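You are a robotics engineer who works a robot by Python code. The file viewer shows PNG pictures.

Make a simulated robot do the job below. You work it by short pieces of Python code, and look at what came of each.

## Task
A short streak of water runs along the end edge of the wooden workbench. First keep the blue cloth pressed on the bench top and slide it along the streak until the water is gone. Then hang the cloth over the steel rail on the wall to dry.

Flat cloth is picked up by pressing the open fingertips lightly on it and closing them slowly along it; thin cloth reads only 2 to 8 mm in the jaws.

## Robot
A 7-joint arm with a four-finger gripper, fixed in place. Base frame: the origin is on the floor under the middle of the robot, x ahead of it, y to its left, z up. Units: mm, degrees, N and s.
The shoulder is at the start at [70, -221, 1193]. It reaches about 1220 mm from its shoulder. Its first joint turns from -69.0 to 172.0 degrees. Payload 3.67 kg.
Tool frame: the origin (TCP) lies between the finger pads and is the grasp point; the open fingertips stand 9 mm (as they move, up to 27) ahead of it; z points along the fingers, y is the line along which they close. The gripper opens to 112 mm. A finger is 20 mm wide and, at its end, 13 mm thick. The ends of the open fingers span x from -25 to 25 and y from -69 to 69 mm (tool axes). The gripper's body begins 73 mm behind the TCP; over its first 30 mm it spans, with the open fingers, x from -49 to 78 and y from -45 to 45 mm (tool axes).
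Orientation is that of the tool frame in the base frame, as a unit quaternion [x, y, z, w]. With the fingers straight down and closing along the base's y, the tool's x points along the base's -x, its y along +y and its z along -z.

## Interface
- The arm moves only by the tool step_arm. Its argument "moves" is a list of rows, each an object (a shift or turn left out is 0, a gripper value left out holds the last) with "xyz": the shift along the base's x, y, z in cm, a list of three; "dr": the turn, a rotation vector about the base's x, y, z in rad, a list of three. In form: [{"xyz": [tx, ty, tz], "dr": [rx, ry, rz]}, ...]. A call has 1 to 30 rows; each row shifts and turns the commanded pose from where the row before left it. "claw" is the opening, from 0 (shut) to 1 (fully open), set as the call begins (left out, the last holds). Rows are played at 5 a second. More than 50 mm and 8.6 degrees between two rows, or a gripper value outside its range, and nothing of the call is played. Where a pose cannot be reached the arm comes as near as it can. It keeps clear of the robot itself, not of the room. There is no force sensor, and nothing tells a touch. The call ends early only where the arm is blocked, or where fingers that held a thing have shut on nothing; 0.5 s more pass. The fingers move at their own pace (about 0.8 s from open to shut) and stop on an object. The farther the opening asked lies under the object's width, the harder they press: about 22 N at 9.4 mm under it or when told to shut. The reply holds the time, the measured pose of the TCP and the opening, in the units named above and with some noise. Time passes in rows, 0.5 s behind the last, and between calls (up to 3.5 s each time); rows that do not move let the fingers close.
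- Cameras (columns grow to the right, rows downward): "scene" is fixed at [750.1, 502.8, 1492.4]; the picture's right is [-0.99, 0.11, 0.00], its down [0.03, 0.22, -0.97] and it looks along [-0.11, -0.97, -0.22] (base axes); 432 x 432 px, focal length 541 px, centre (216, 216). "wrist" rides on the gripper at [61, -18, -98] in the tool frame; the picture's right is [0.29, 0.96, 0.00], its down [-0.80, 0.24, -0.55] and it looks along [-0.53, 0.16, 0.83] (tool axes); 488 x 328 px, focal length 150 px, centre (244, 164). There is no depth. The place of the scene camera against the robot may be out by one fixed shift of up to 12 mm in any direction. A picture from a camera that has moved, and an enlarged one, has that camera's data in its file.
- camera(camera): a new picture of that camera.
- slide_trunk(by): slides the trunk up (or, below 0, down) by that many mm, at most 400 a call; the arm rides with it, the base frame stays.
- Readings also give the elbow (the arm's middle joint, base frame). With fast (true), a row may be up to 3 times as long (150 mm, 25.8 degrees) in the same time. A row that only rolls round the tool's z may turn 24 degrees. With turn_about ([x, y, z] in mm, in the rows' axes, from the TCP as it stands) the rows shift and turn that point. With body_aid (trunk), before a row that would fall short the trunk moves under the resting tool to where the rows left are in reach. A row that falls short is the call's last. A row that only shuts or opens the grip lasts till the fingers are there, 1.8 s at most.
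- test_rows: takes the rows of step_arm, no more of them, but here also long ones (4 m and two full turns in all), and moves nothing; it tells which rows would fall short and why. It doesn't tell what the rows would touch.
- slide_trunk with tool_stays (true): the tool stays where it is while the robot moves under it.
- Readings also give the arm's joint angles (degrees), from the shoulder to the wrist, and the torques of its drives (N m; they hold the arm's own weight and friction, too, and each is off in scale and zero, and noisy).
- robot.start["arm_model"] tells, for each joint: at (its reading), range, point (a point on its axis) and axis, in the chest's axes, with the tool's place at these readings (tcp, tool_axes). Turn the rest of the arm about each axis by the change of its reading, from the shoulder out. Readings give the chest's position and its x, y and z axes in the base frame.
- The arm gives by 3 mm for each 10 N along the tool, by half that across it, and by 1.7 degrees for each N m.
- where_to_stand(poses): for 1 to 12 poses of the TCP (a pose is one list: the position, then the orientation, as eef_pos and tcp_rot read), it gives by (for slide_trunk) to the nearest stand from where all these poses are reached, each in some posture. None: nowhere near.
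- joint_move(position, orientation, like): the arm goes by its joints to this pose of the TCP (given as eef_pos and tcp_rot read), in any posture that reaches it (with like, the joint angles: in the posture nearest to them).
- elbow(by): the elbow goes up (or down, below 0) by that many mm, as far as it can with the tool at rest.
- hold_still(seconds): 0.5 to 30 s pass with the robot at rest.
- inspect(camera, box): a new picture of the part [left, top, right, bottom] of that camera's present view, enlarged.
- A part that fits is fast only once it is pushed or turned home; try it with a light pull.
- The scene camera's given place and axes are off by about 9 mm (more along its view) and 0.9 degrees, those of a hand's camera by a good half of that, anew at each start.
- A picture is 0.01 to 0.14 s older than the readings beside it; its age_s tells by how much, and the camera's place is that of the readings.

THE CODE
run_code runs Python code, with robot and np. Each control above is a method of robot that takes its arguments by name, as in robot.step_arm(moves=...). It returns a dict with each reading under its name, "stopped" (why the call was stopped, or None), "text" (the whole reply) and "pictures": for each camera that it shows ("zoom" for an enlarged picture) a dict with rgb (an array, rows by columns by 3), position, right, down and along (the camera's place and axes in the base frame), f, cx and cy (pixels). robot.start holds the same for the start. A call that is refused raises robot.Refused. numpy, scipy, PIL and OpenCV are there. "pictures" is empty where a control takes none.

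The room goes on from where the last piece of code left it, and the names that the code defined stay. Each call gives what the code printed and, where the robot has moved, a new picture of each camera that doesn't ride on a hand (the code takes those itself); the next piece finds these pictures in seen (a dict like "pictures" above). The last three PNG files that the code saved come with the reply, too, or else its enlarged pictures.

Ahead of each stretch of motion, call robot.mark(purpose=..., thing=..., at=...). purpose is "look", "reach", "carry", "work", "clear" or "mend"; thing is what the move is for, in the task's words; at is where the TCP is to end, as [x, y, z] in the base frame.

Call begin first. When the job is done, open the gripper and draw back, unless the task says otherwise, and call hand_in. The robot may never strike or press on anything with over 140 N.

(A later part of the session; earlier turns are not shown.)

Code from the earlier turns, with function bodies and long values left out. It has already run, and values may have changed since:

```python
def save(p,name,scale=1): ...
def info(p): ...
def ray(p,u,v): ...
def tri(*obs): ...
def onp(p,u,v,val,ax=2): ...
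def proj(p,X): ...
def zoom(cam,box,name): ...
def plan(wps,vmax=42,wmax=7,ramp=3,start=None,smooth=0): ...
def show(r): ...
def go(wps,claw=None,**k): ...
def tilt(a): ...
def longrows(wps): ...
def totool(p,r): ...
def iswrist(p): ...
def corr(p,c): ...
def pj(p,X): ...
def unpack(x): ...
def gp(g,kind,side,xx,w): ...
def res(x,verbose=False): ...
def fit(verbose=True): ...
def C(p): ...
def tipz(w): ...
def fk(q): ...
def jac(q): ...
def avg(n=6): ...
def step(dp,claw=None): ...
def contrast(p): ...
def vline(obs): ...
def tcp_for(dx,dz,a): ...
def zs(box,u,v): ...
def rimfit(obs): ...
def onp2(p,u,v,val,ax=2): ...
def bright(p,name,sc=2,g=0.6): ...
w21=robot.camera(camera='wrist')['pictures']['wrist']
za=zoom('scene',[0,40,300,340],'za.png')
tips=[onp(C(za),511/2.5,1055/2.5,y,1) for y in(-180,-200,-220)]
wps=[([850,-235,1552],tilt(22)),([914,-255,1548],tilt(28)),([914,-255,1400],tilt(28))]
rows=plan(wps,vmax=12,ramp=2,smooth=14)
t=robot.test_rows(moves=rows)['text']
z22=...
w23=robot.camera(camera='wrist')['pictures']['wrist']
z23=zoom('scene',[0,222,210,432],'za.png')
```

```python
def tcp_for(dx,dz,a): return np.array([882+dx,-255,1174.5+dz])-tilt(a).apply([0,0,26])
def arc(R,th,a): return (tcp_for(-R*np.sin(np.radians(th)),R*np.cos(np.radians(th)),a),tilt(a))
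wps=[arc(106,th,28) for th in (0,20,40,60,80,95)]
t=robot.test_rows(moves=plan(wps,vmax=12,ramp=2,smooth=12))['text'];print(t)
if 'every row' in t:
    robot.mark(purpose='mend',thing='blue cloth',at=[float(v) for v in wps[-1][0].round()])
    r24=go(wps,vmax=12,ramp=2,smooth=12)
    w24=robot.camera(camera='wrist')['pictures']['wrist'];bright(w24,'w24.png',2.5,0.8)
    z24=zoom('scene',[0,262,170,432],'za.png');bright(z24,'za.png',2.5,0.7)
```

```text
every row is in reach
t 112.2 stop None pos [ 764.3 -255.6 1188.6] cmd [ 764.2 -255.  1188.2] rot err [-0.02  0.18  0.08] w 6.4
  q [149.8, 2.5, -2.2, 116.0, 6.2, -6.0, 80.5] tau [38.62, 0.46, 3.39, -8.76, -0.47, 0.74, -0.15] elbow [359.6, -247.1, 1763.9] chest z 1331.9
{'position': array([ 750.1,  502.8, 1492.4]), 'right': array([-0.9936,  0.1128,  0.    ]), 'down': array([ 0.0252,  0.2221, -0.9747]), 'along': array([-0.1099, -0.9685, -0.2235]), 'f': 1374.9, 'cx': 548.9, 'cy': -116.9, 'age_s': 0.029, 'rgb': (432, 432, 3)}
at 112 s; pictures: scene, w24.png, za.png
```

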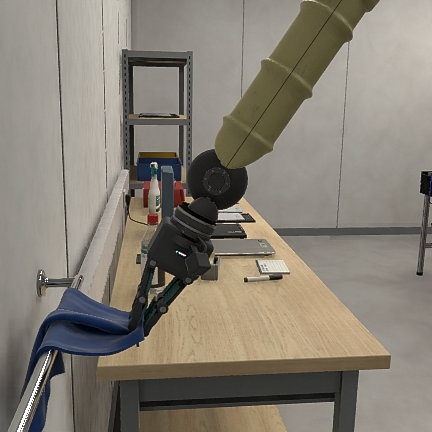

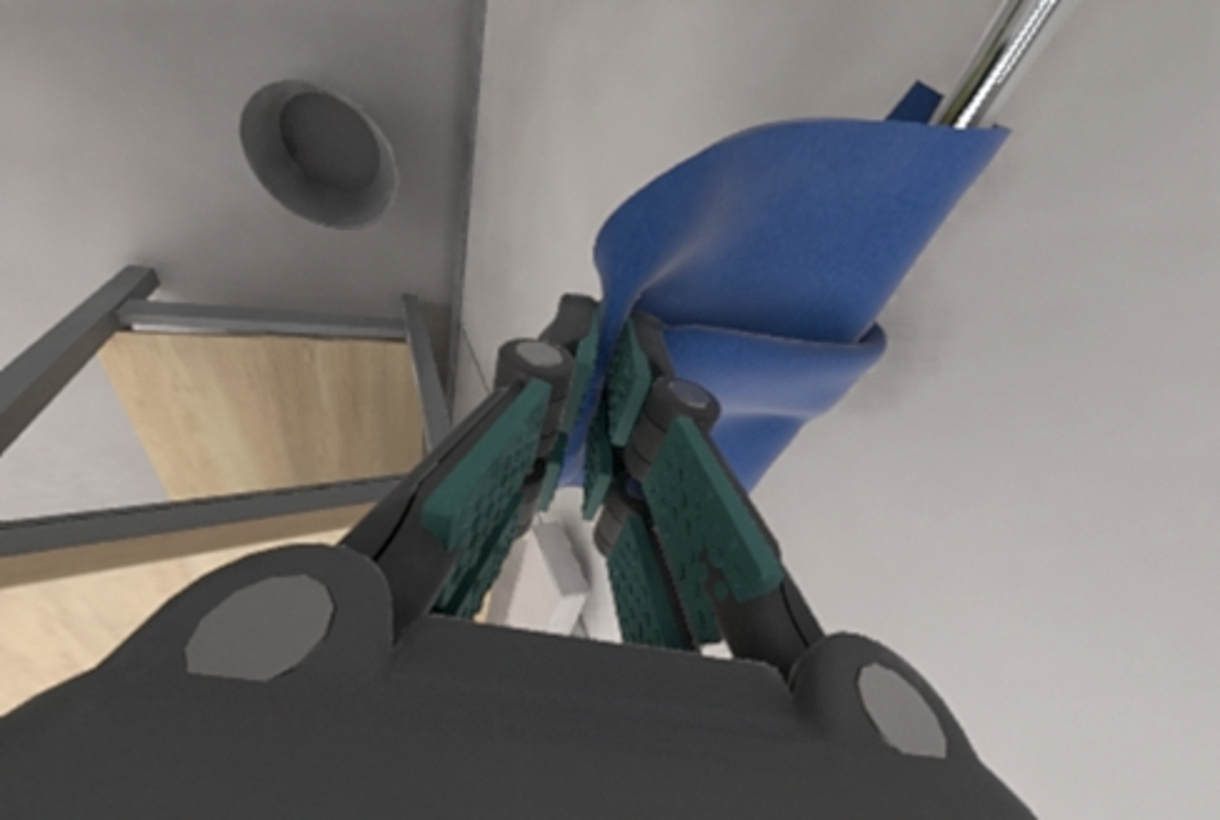

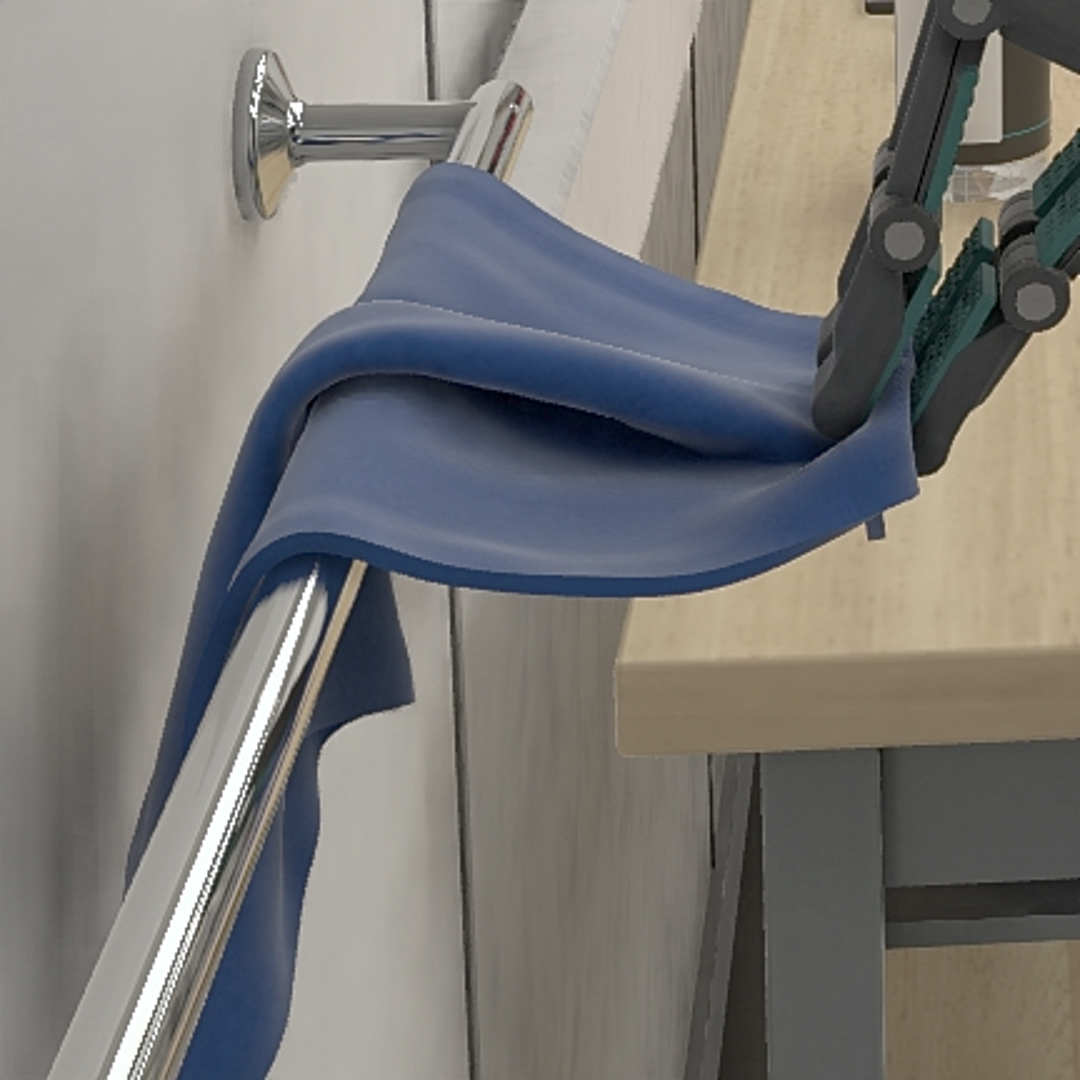

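```python
n=onp(C(z24),325/2.5,545/2.5,1184);f=onp(C(z24),465/2.5,165/2.5,1185);print('cross',n,f,onp(C(w24),970/2.5,128/2.5,1184))
print('near corner',[onp(C(w24),920/2.5,81/2.5,x,0).tolist() for x in(885,892,900)])
print('far corner',[onp(C(z24),414/2.5,702/2.5,y,1).tolist() for y in(-340,-360,-380,-400)])
print('pleat top',onp(C(z24),385/2.5,300/2.5,882,0))
def share(Lc,sn,sf):
    # crossing line: side edges at sn, sf short of the side corners, centre line Lc from the held corner
    g=np.linspace(0,265,266);U,V=np.meshgrid(g,g);a=(U+V)/2**.5;b=(U-V)/2**.5
    bn=(265-sn)/2**.5;bf=(265-sf)/2**.5
    return (a<np.interp(b,[-bf,-20,20,bn],[bf,Lc,Lc,bn])).mean().round(3)
for Lc,sn,sf in[(200,50,60),(205,45,55),(210,38,48),(215,33,43),(220,27,37)]:print(Lc,share(Lc,sn,sf),'flat',round(1-(375-Lc)**2/70225,3))
```

```text
cross [ 881.2 -155.7 1184. ] [ 883.9 -376.  1185. ] [ 872.8 -154.2 1184. ]
near corner [[885.0, -138.8, 1152.1], [892.0, -136.5, 1147.6], [900.0, -133.9, 1142.4]]
far corner [[896.9, -340.0, 1051.9], [900.3, -360.0, 1041.3], [903.7, -380.0, 1030.8], [907.1, -400.0, 1020.2]]
pleat top [ 882.  -239.3 1202.3]
200 0.437 flat 0.564
205 0.458 flat 0.588
210 0.484 flat 0.612
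215 0.507 flat 0.635
220 0.531 flat 0.658
at 112 s; pictures: none, as the robot has not moved
```

```python
wps=[arc(105,112,28),arc(103,130,27),arc(101,143,27),arc(100,154,27)]
t=robot.test_rows(moves=plan(wps,vmax=10,ramp=2,smooth=10))['text'];print(t)
if 'every row' in t:
    robot.mark(purpose='mend',thing='blue cloth',at=[float(v) for v in wps[-1][0].round()])
    r25=go(wps,vmax=10,ramp=2,smooth=10)
    w25=robot.camera(camera='wrist')['pictures']['wrist'];bright(w25,'w25.png',2.5,0.8)
    z25=zoom('scene',[0,262,170,432],'za.png');bright(z25,'za.png',2.5,0.7)
```

```text
every row is in reach
t 115.4 stop None pos [ 824.7 -255.8 1107.7] cmd [ 826.4 -255.  1107.8] rot err [ 0.22 -0.23  0.14] w 6.4
  q [138.2, 2.9, -1.5, 106.8, 7.2, -4.3, 79.6] tau [45.14, -0.04, 4.04, -7.51, -0.41, 0.38, -0.19] elbow [442.0, -250.5, 1695.4] chest z 1331.9
{'position': array([ 750.1,  502.8, 1492.4]), 'right': array([-0.9936,  0.1128,  0.    ]), 'down': array([ 0.0252,  0.2221, -0.9747]), 'along': array([-0.1099, -0.9685, -0.2235]), 'f': 1374.9, 'cx': 548.9, 'cy': -116.9, 'age_s': 0.035, 'rgb': (432, 432, 3)}
at 116 s; pictures: scene, w25.png, za.png
```

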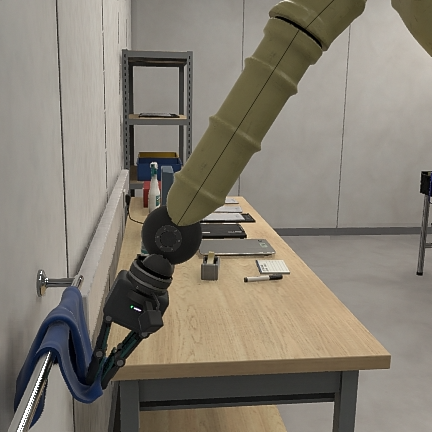

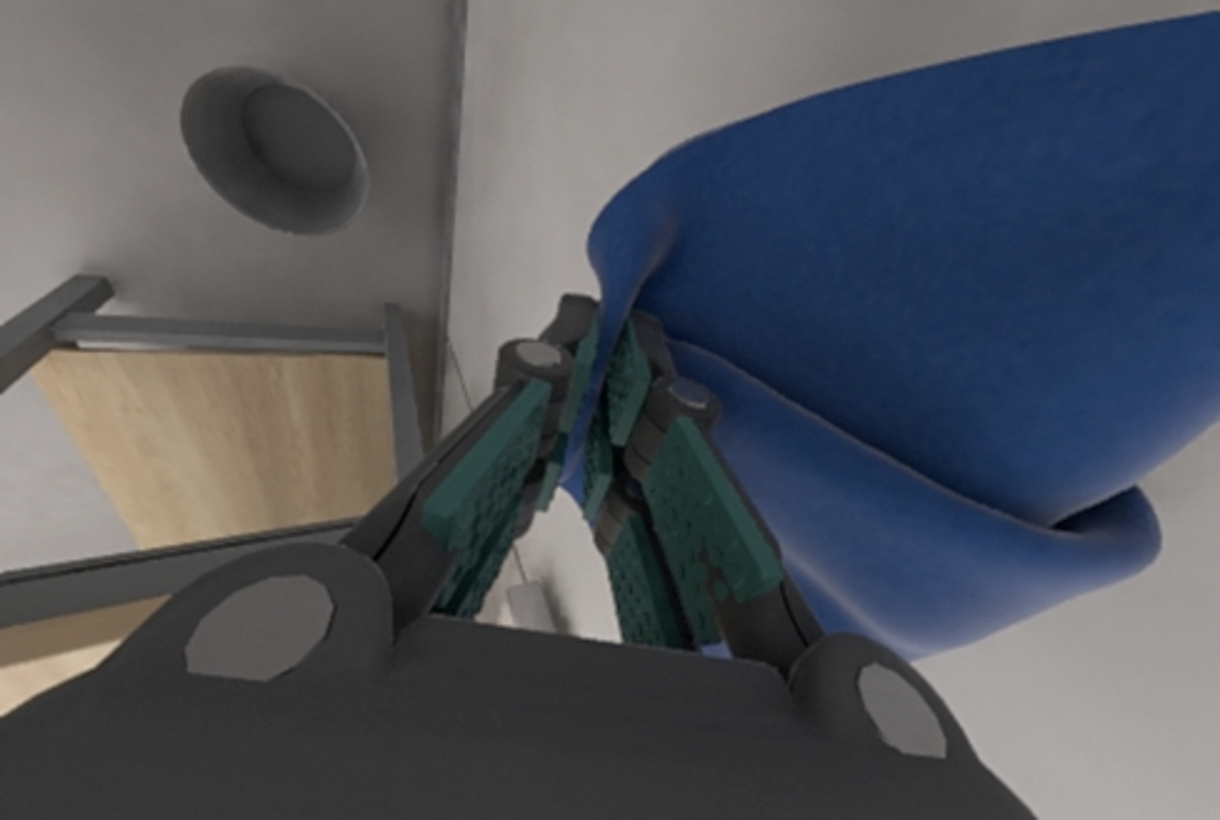

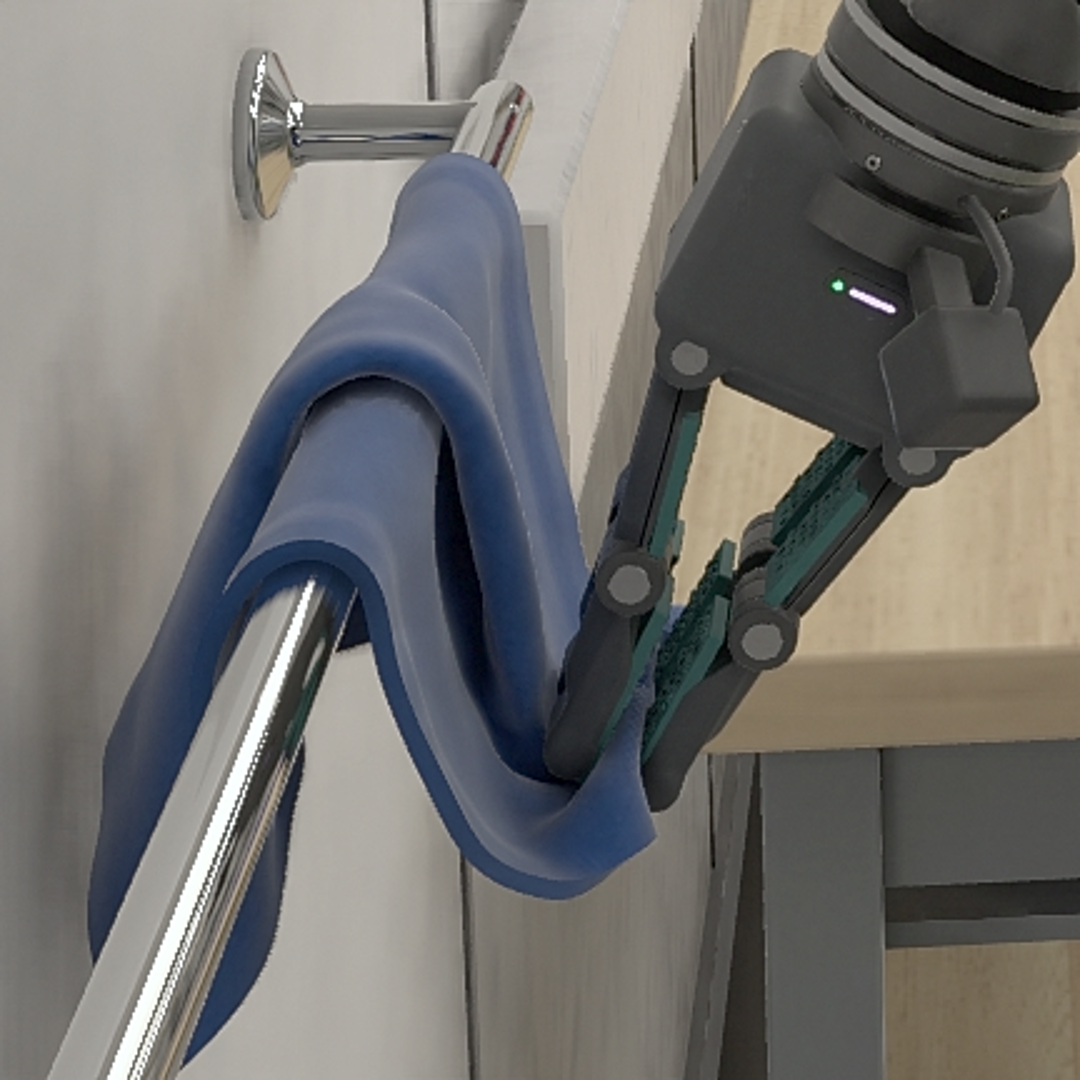

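```python
print('cross',onp(C(z25),310/2.5,552/2.5,1184),onp(C(z25),455/2.5,155/2.5,1187))
print('rear tip',[onp(C(z25),185/2.5,1065/2.5,y,1).tolist() for y in(-200,-220,-240,-260)])
print('lobe before/after',[(onp(C(z24),365/2.5,712/2.5,y,1).tolist(),onp(C(z25),365/2.5,645/2.5,y,1).tolist()) for y in(-290,)])
print('tip at r22',[onp(C(z22),92/2.5,930/2.5,y,1).tolist() for y in(-200,-220,-240,-260)])
robot.hold_still(seconds=3)
z26=zoom('scene',[0,262,170,432],'za.png');bright(z26,'za.png',2.5,0.7)
z27=zoom('scene',[0,337,95,432],'zb.png');bright(z27,'zb.png',2.5,0.6)
```

```text
cross [ 883.6 -152.8 1184. ] [ 886.7 -378.3 1187. ]
rear tip [[925.2, -200.0, 1041.5], [930.1, -220.0, 1028.5], [935.0, -240.0, 1015.6], [939.9, -260.0, 1002.6]]
lobe before/after [([900.0, -290.0, 1076.2], [899.3, -290.0, 1093.8])]
tip at r22 [[928.9, -200.0, 1098.0], [933.9, -220.0, 1086.7], [938.9, -240.0, 1075.3], [944.0, -260.0, 1064.0]]
{'position': array([ 750.1,  502.8, 1492.4]), 'right': array([-0.9936,  0.1128,  0.    ]), 'down': array([ 0.0252,  0.2221, -0.9747]), 'along': array([-0.1099, -0.9685, -0.2235]), 'f': 1374.9, 'cx': 548.9, 'cy': -116.9, 'age_s': 0.022, 'rgb': (432, 432, 3)}
{'position': array([ 750.1,  502.8, 1492.4]), 'right': array([-0.9936,  0.1128,  0.    ]), 'down': array([ 0.0252,  0.2221, -0.9747]), 'along': array([-0.1099, -0.9685, -0.2235]), 'f': 2460.4, 'cx': 982.2, 'cy': -550.2, 'age_s': 0.022, 'rgb': (432, 432, 3)}
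at 119 s; pictures: scene, za.png, zb.png
```

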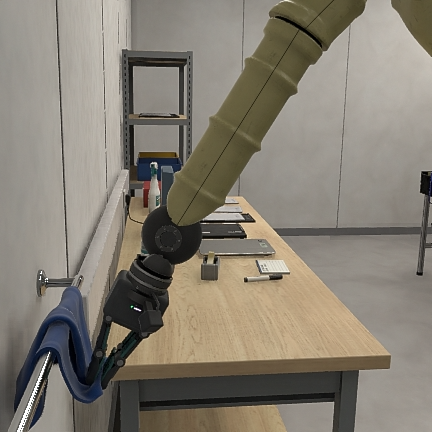

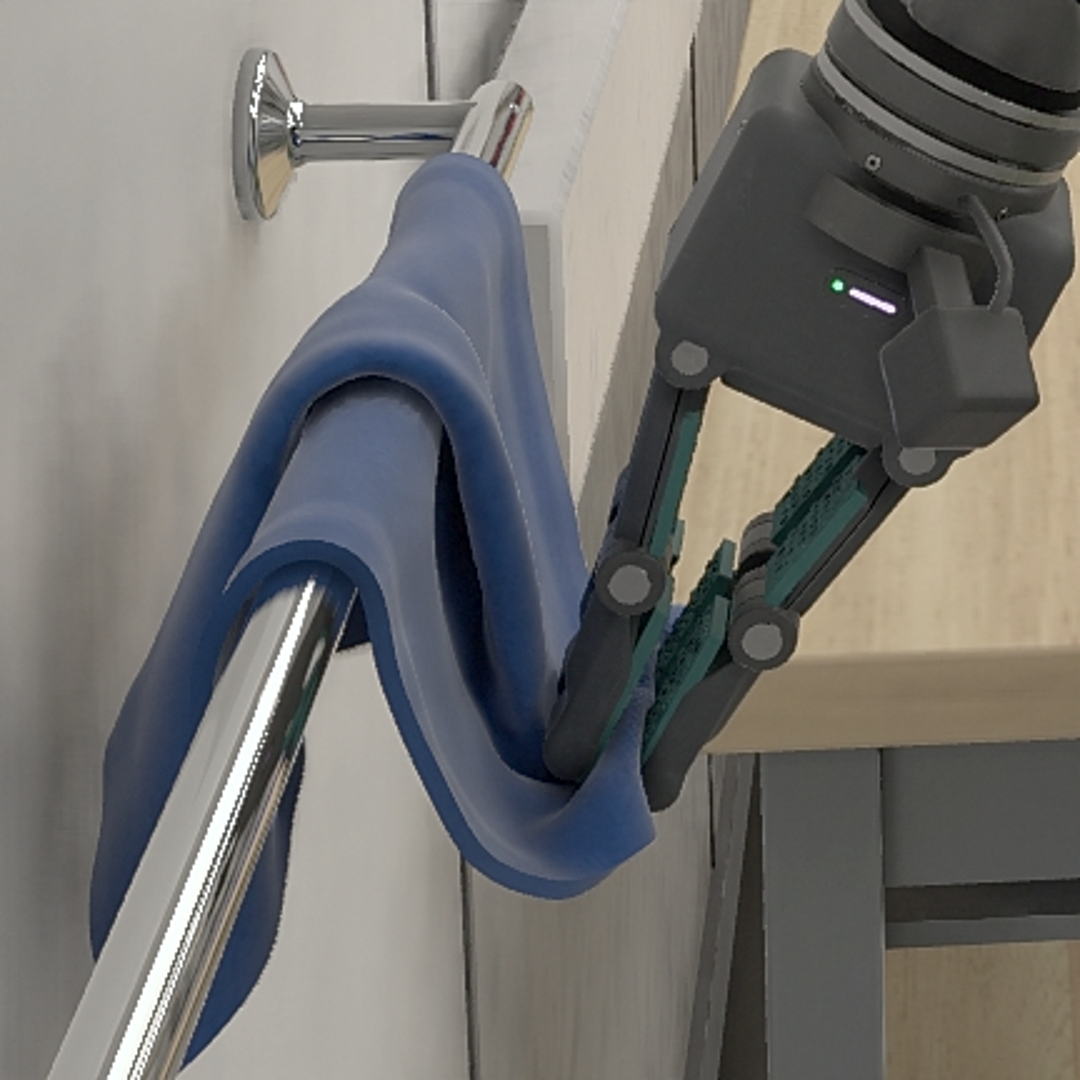

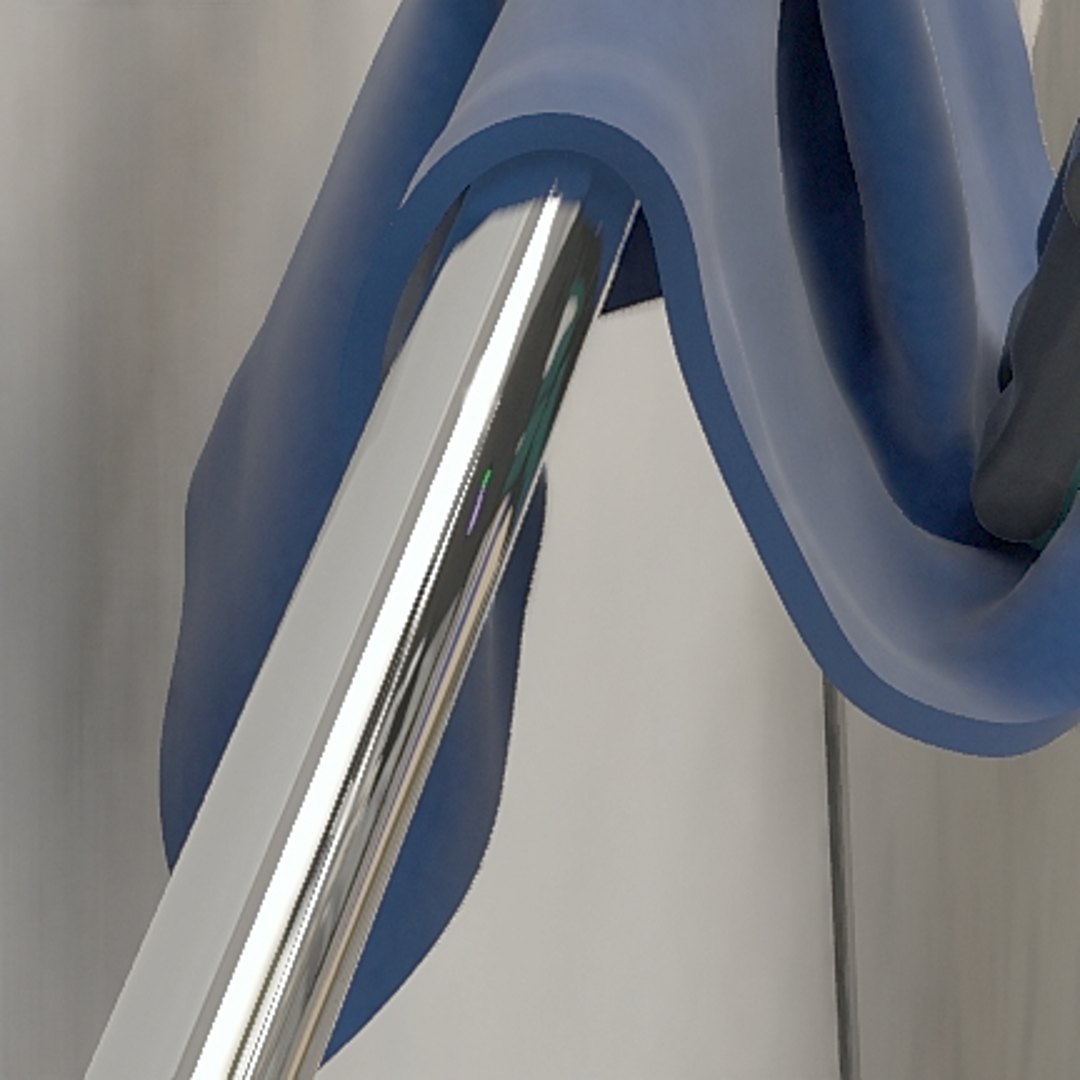

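```python
robot.mark(purpose='clear',thing='blue cloth',at=[798,-255,1116])
r=step([0,0,0],0.15)
r28=go([([798,-255,1116],tilt(25))],claw=0.3,vmax=8,ramp=1)
w28=robot.camera(camera='wrist')['pictures']['wrist'];bright(w28,'w28.png',2.5,0.8)
z28=zoom('scene',[0,262,170,432],'za.png');bright(z28,'za.png',2.5,0.7)
```

```text
t 119.2 stop None pos [ 826.5 -256.4 1107.2] cmd [ 826.4 -255.  1107.8] rot err [ 0.22 -0.23  0.14] w 16.3
  q [138.2, 2.9, -1.5, 106.8, 7.2, -4.2, 79.6] tau [46.3, -0.75, 3.76, -9.0, -0.39, 0.81, -0.33] elbow [443.1, -247.5, 1695.8] chest z 1331.9
t 120.8 stop None pos [ 797.2 -256.1 1115.5] cmd [ 798. -255. 1116.] rot err [ 0.08 -0.08  0.02] w 33.8
  q [140.7, 2.5, -1.9, 110.1, 7.6, -5.6, 79.3] tau [42.98, -1.62, 4.92, -9.03, -0.36, 0.55, -0.24] elbow [424.6, -245.1, 1712.4] chest z 1331.9
{'position': array([ 750.1,  502.8, 1492.4]), 'right': array([-0.9936,  0.1128,  0.    ]), 'down': array([ 0.0252,  0.2221, -0.9747]), 'along': array([-0.1099, -0.9685, -0.2235]), 'f': 1374.9, 'cx': 548.9, 'cy': -116.9, 'age_s': 0.03, 'rgb': (432, 432, 3)}
at 121 s; pictures: scene, w28.png, za.png
```

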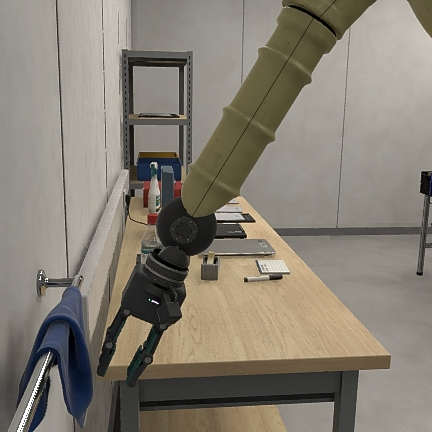

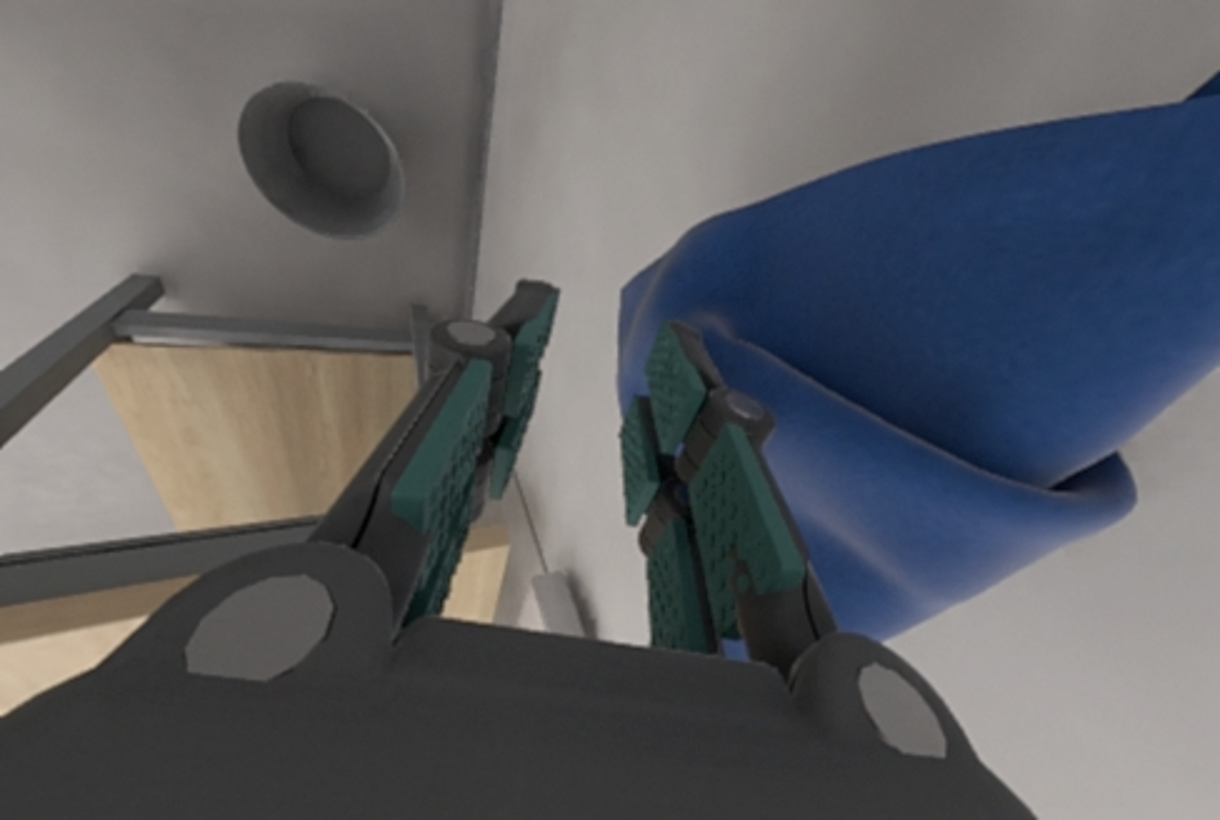

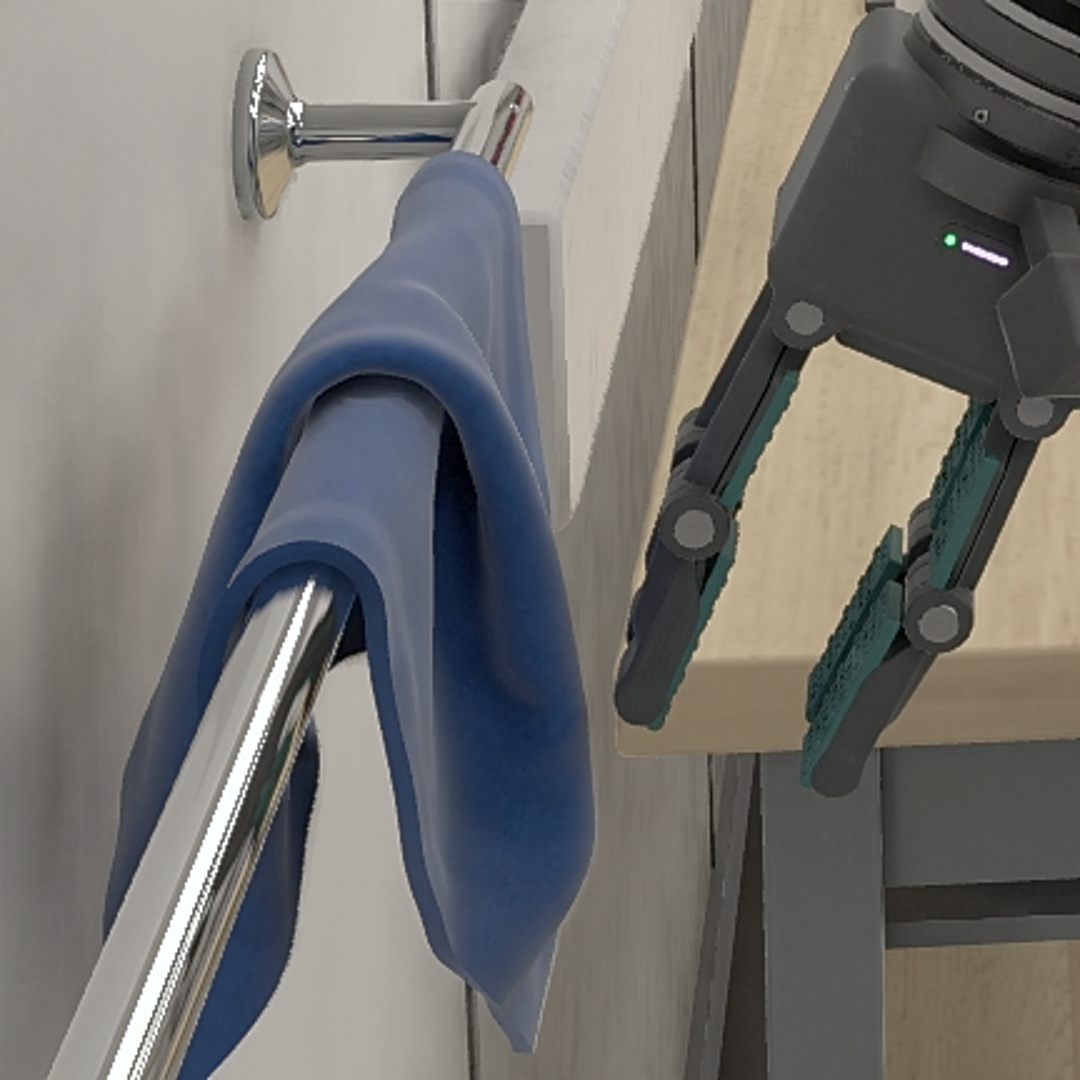

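```python
robot.mark(purpose='clear',thing='blue cloth',at=[640,-255,1240])
go([([760,-255,1145],tilt(20))],vmax=25,ramp=1)
r29=go([([640,-255,1240],tilt(8))],claw=1.0,vmax=32,ramp=2)
zA=zoom('scene',[0,262,170,432],'za.png')
robot.hold_still(seconds=10)
zB=zoom('scene',[0,262,170,432],'za.png');bright(zB,'za.png',2,0.7)
def mask(p):
    a=p['rgb'].astype(int);return (a[...,2]-a[...,0]>18)
mA,mB=mask(zA),mask(zB);print(mA.sum(),mB.sum(),(mA^mB).sum(),[np.where(m[:,190:240].sum(1)>2)[0].max() for m in(mA,mB)])
zd=robot.inspect(camera='scene',box=[165,315,237,387])['pictures']['zoom'];print('mark contrast',contrast(zd))
zE=zoom('scene',[95,270,265,420],'zE.png')
w30=robot.camera(camera='wrist')['pictures']['wrist'];bright(w30,'w30.png',2.5,0.9)
```

```text
t 122.5 stop None pos [ 759.3 -255.4 1145.2] cmd [ 760. -255. 1145.] rot err [-0.04  0.13  0.24] w 33.8
  q [145.4, 1.9, -2.5, 112.9, 4.8, -12.5, 82.2] tau [41.73, -0.53, 4.26, -8.87, -0.34, 0.52, -0.23] elbow [396.4, -240.2, 1740.3] chest z 1331.5
t 124.4 stop None pos [ 638.1 -256.7 1239.8] cmd [ 640. -255. 1240.] rot err [-0.02 -0.27  0.24] w 112.0
  q [160.4, 0.0, -4.3, 121.6, 4.0, -30.7, 82.6] tau [31.84, 0.81, 3.52, -10.21, -0.34, 0.09, -0.22] elbow [275.8, -223.6, 1809.5] chest z 1332.0
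{'position': array([ 750.1,  502.8, 1492.4]), 'right': array([-0.9936,  0.1128,  0.    ]), 'down': array([ 0.0252,  0.2221, -0.9747]), 'along': array([-0.1099, -0.9685, -0.2235]), 'f': 1374.9, 'cx': 548.9, 'cy': -116.9, 'age_s': 0.033, 'rgb': (432, 432, 3)}
{'position': array([ 750.1,  502.8, 1492.4]), 'right': array([-0.9936,  0.1128,  0.    ]), 'down': array([ 0.0252,  0.2221, -0.9747]), 'along': array([-0.1099, -0.9685, -0.2235]), 'f': 1374.9, 'cx': 548.9, 'cy': -116.9, 'age_s': 0.024, 'rgb': (432, 432, 3)}
26594 26525 573 [np.int64(410), np.int64(408)]
mark contrast [1.008 1.006 1.009]
{'position': array([ 750.1,  502.8, 1492.4]), 'right': array([-0.9936,  0.1128,  0.    ]), 'down': array([ 0.0252,  0.2221, -0.9747]), 'along': array([-0.1099, -0.9685, -0.2235]), 'f': 1374.9, 'cx': 307.5, 'cy': -111.8, 'age_s': 0.024, 'rgb': (432, 432, 3)}
at 134 s; pictures: scene, za.png, zE.png, w30.png
```

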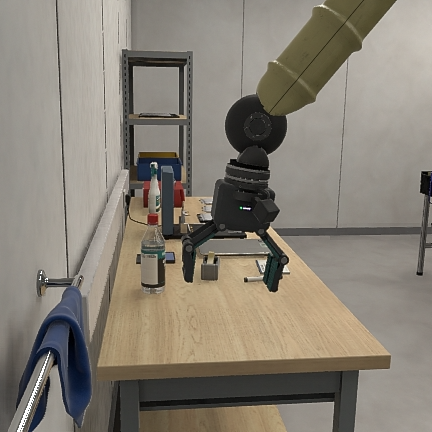

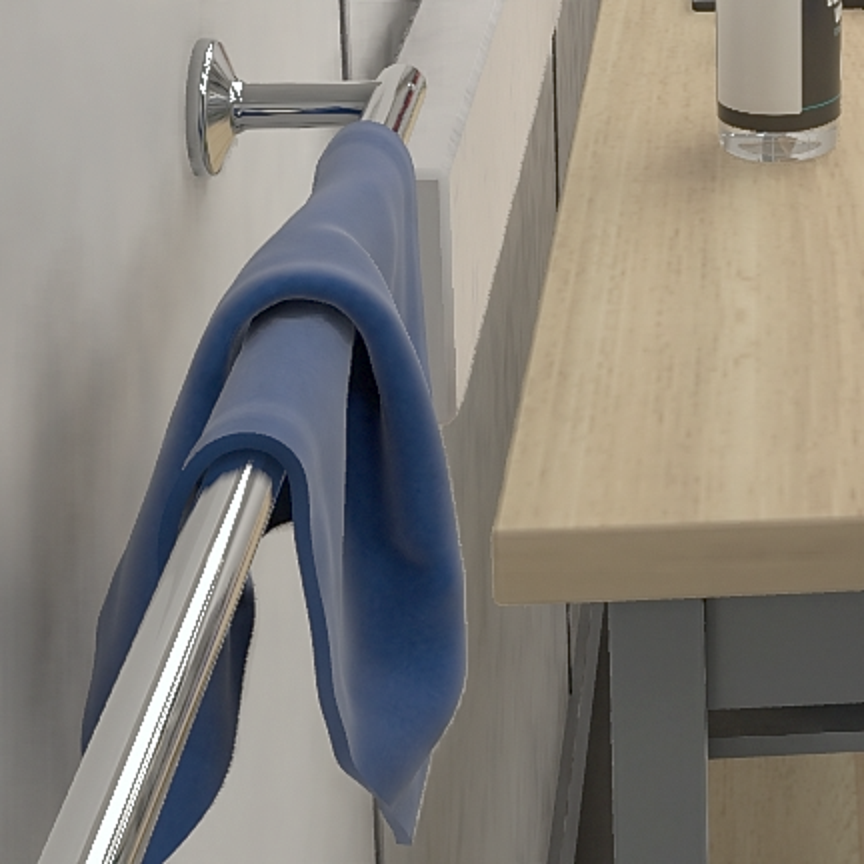

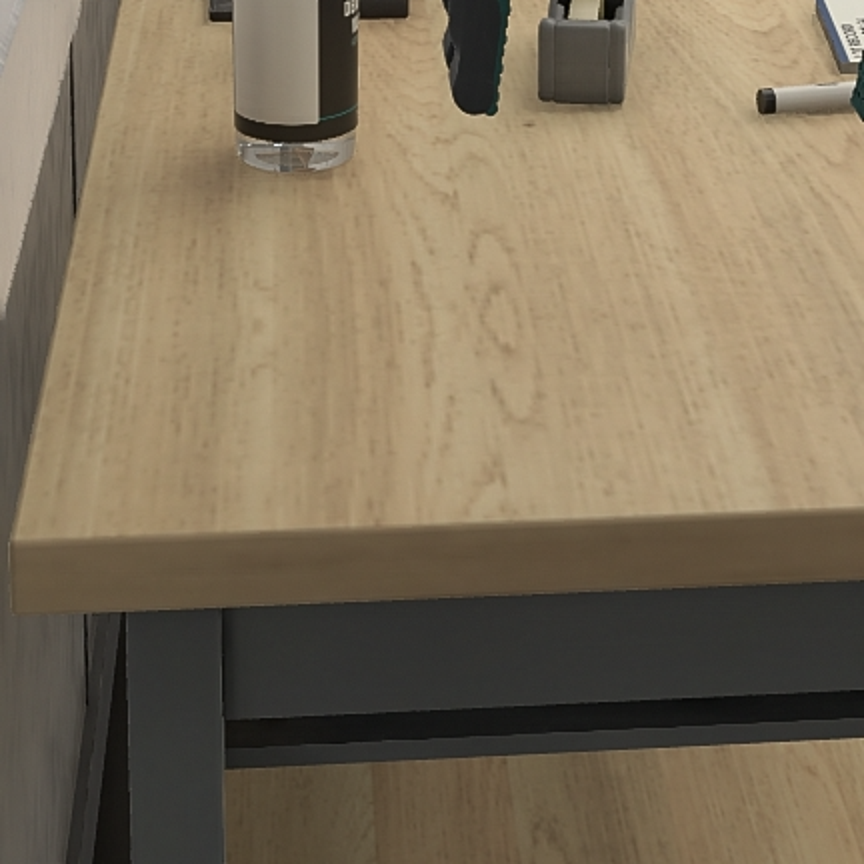

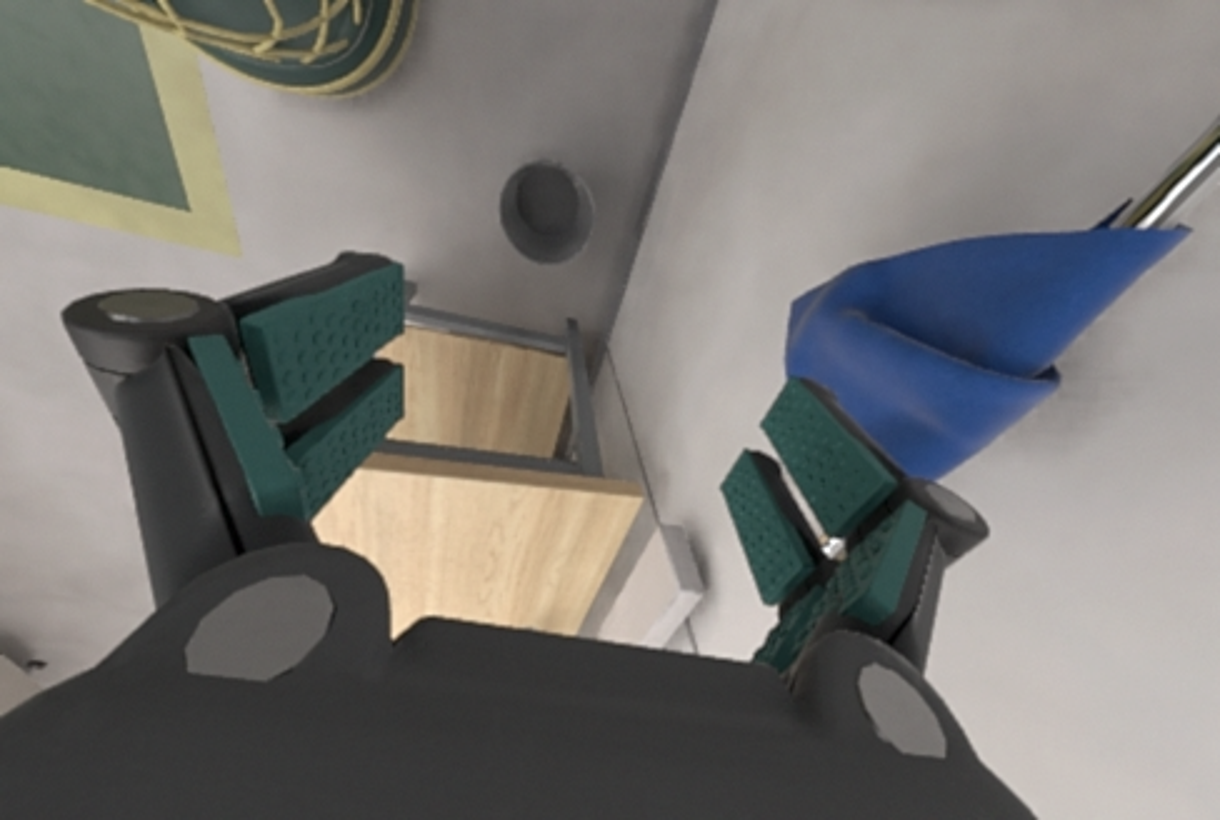

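Request:
hand_in()

```text
Handed in.
```

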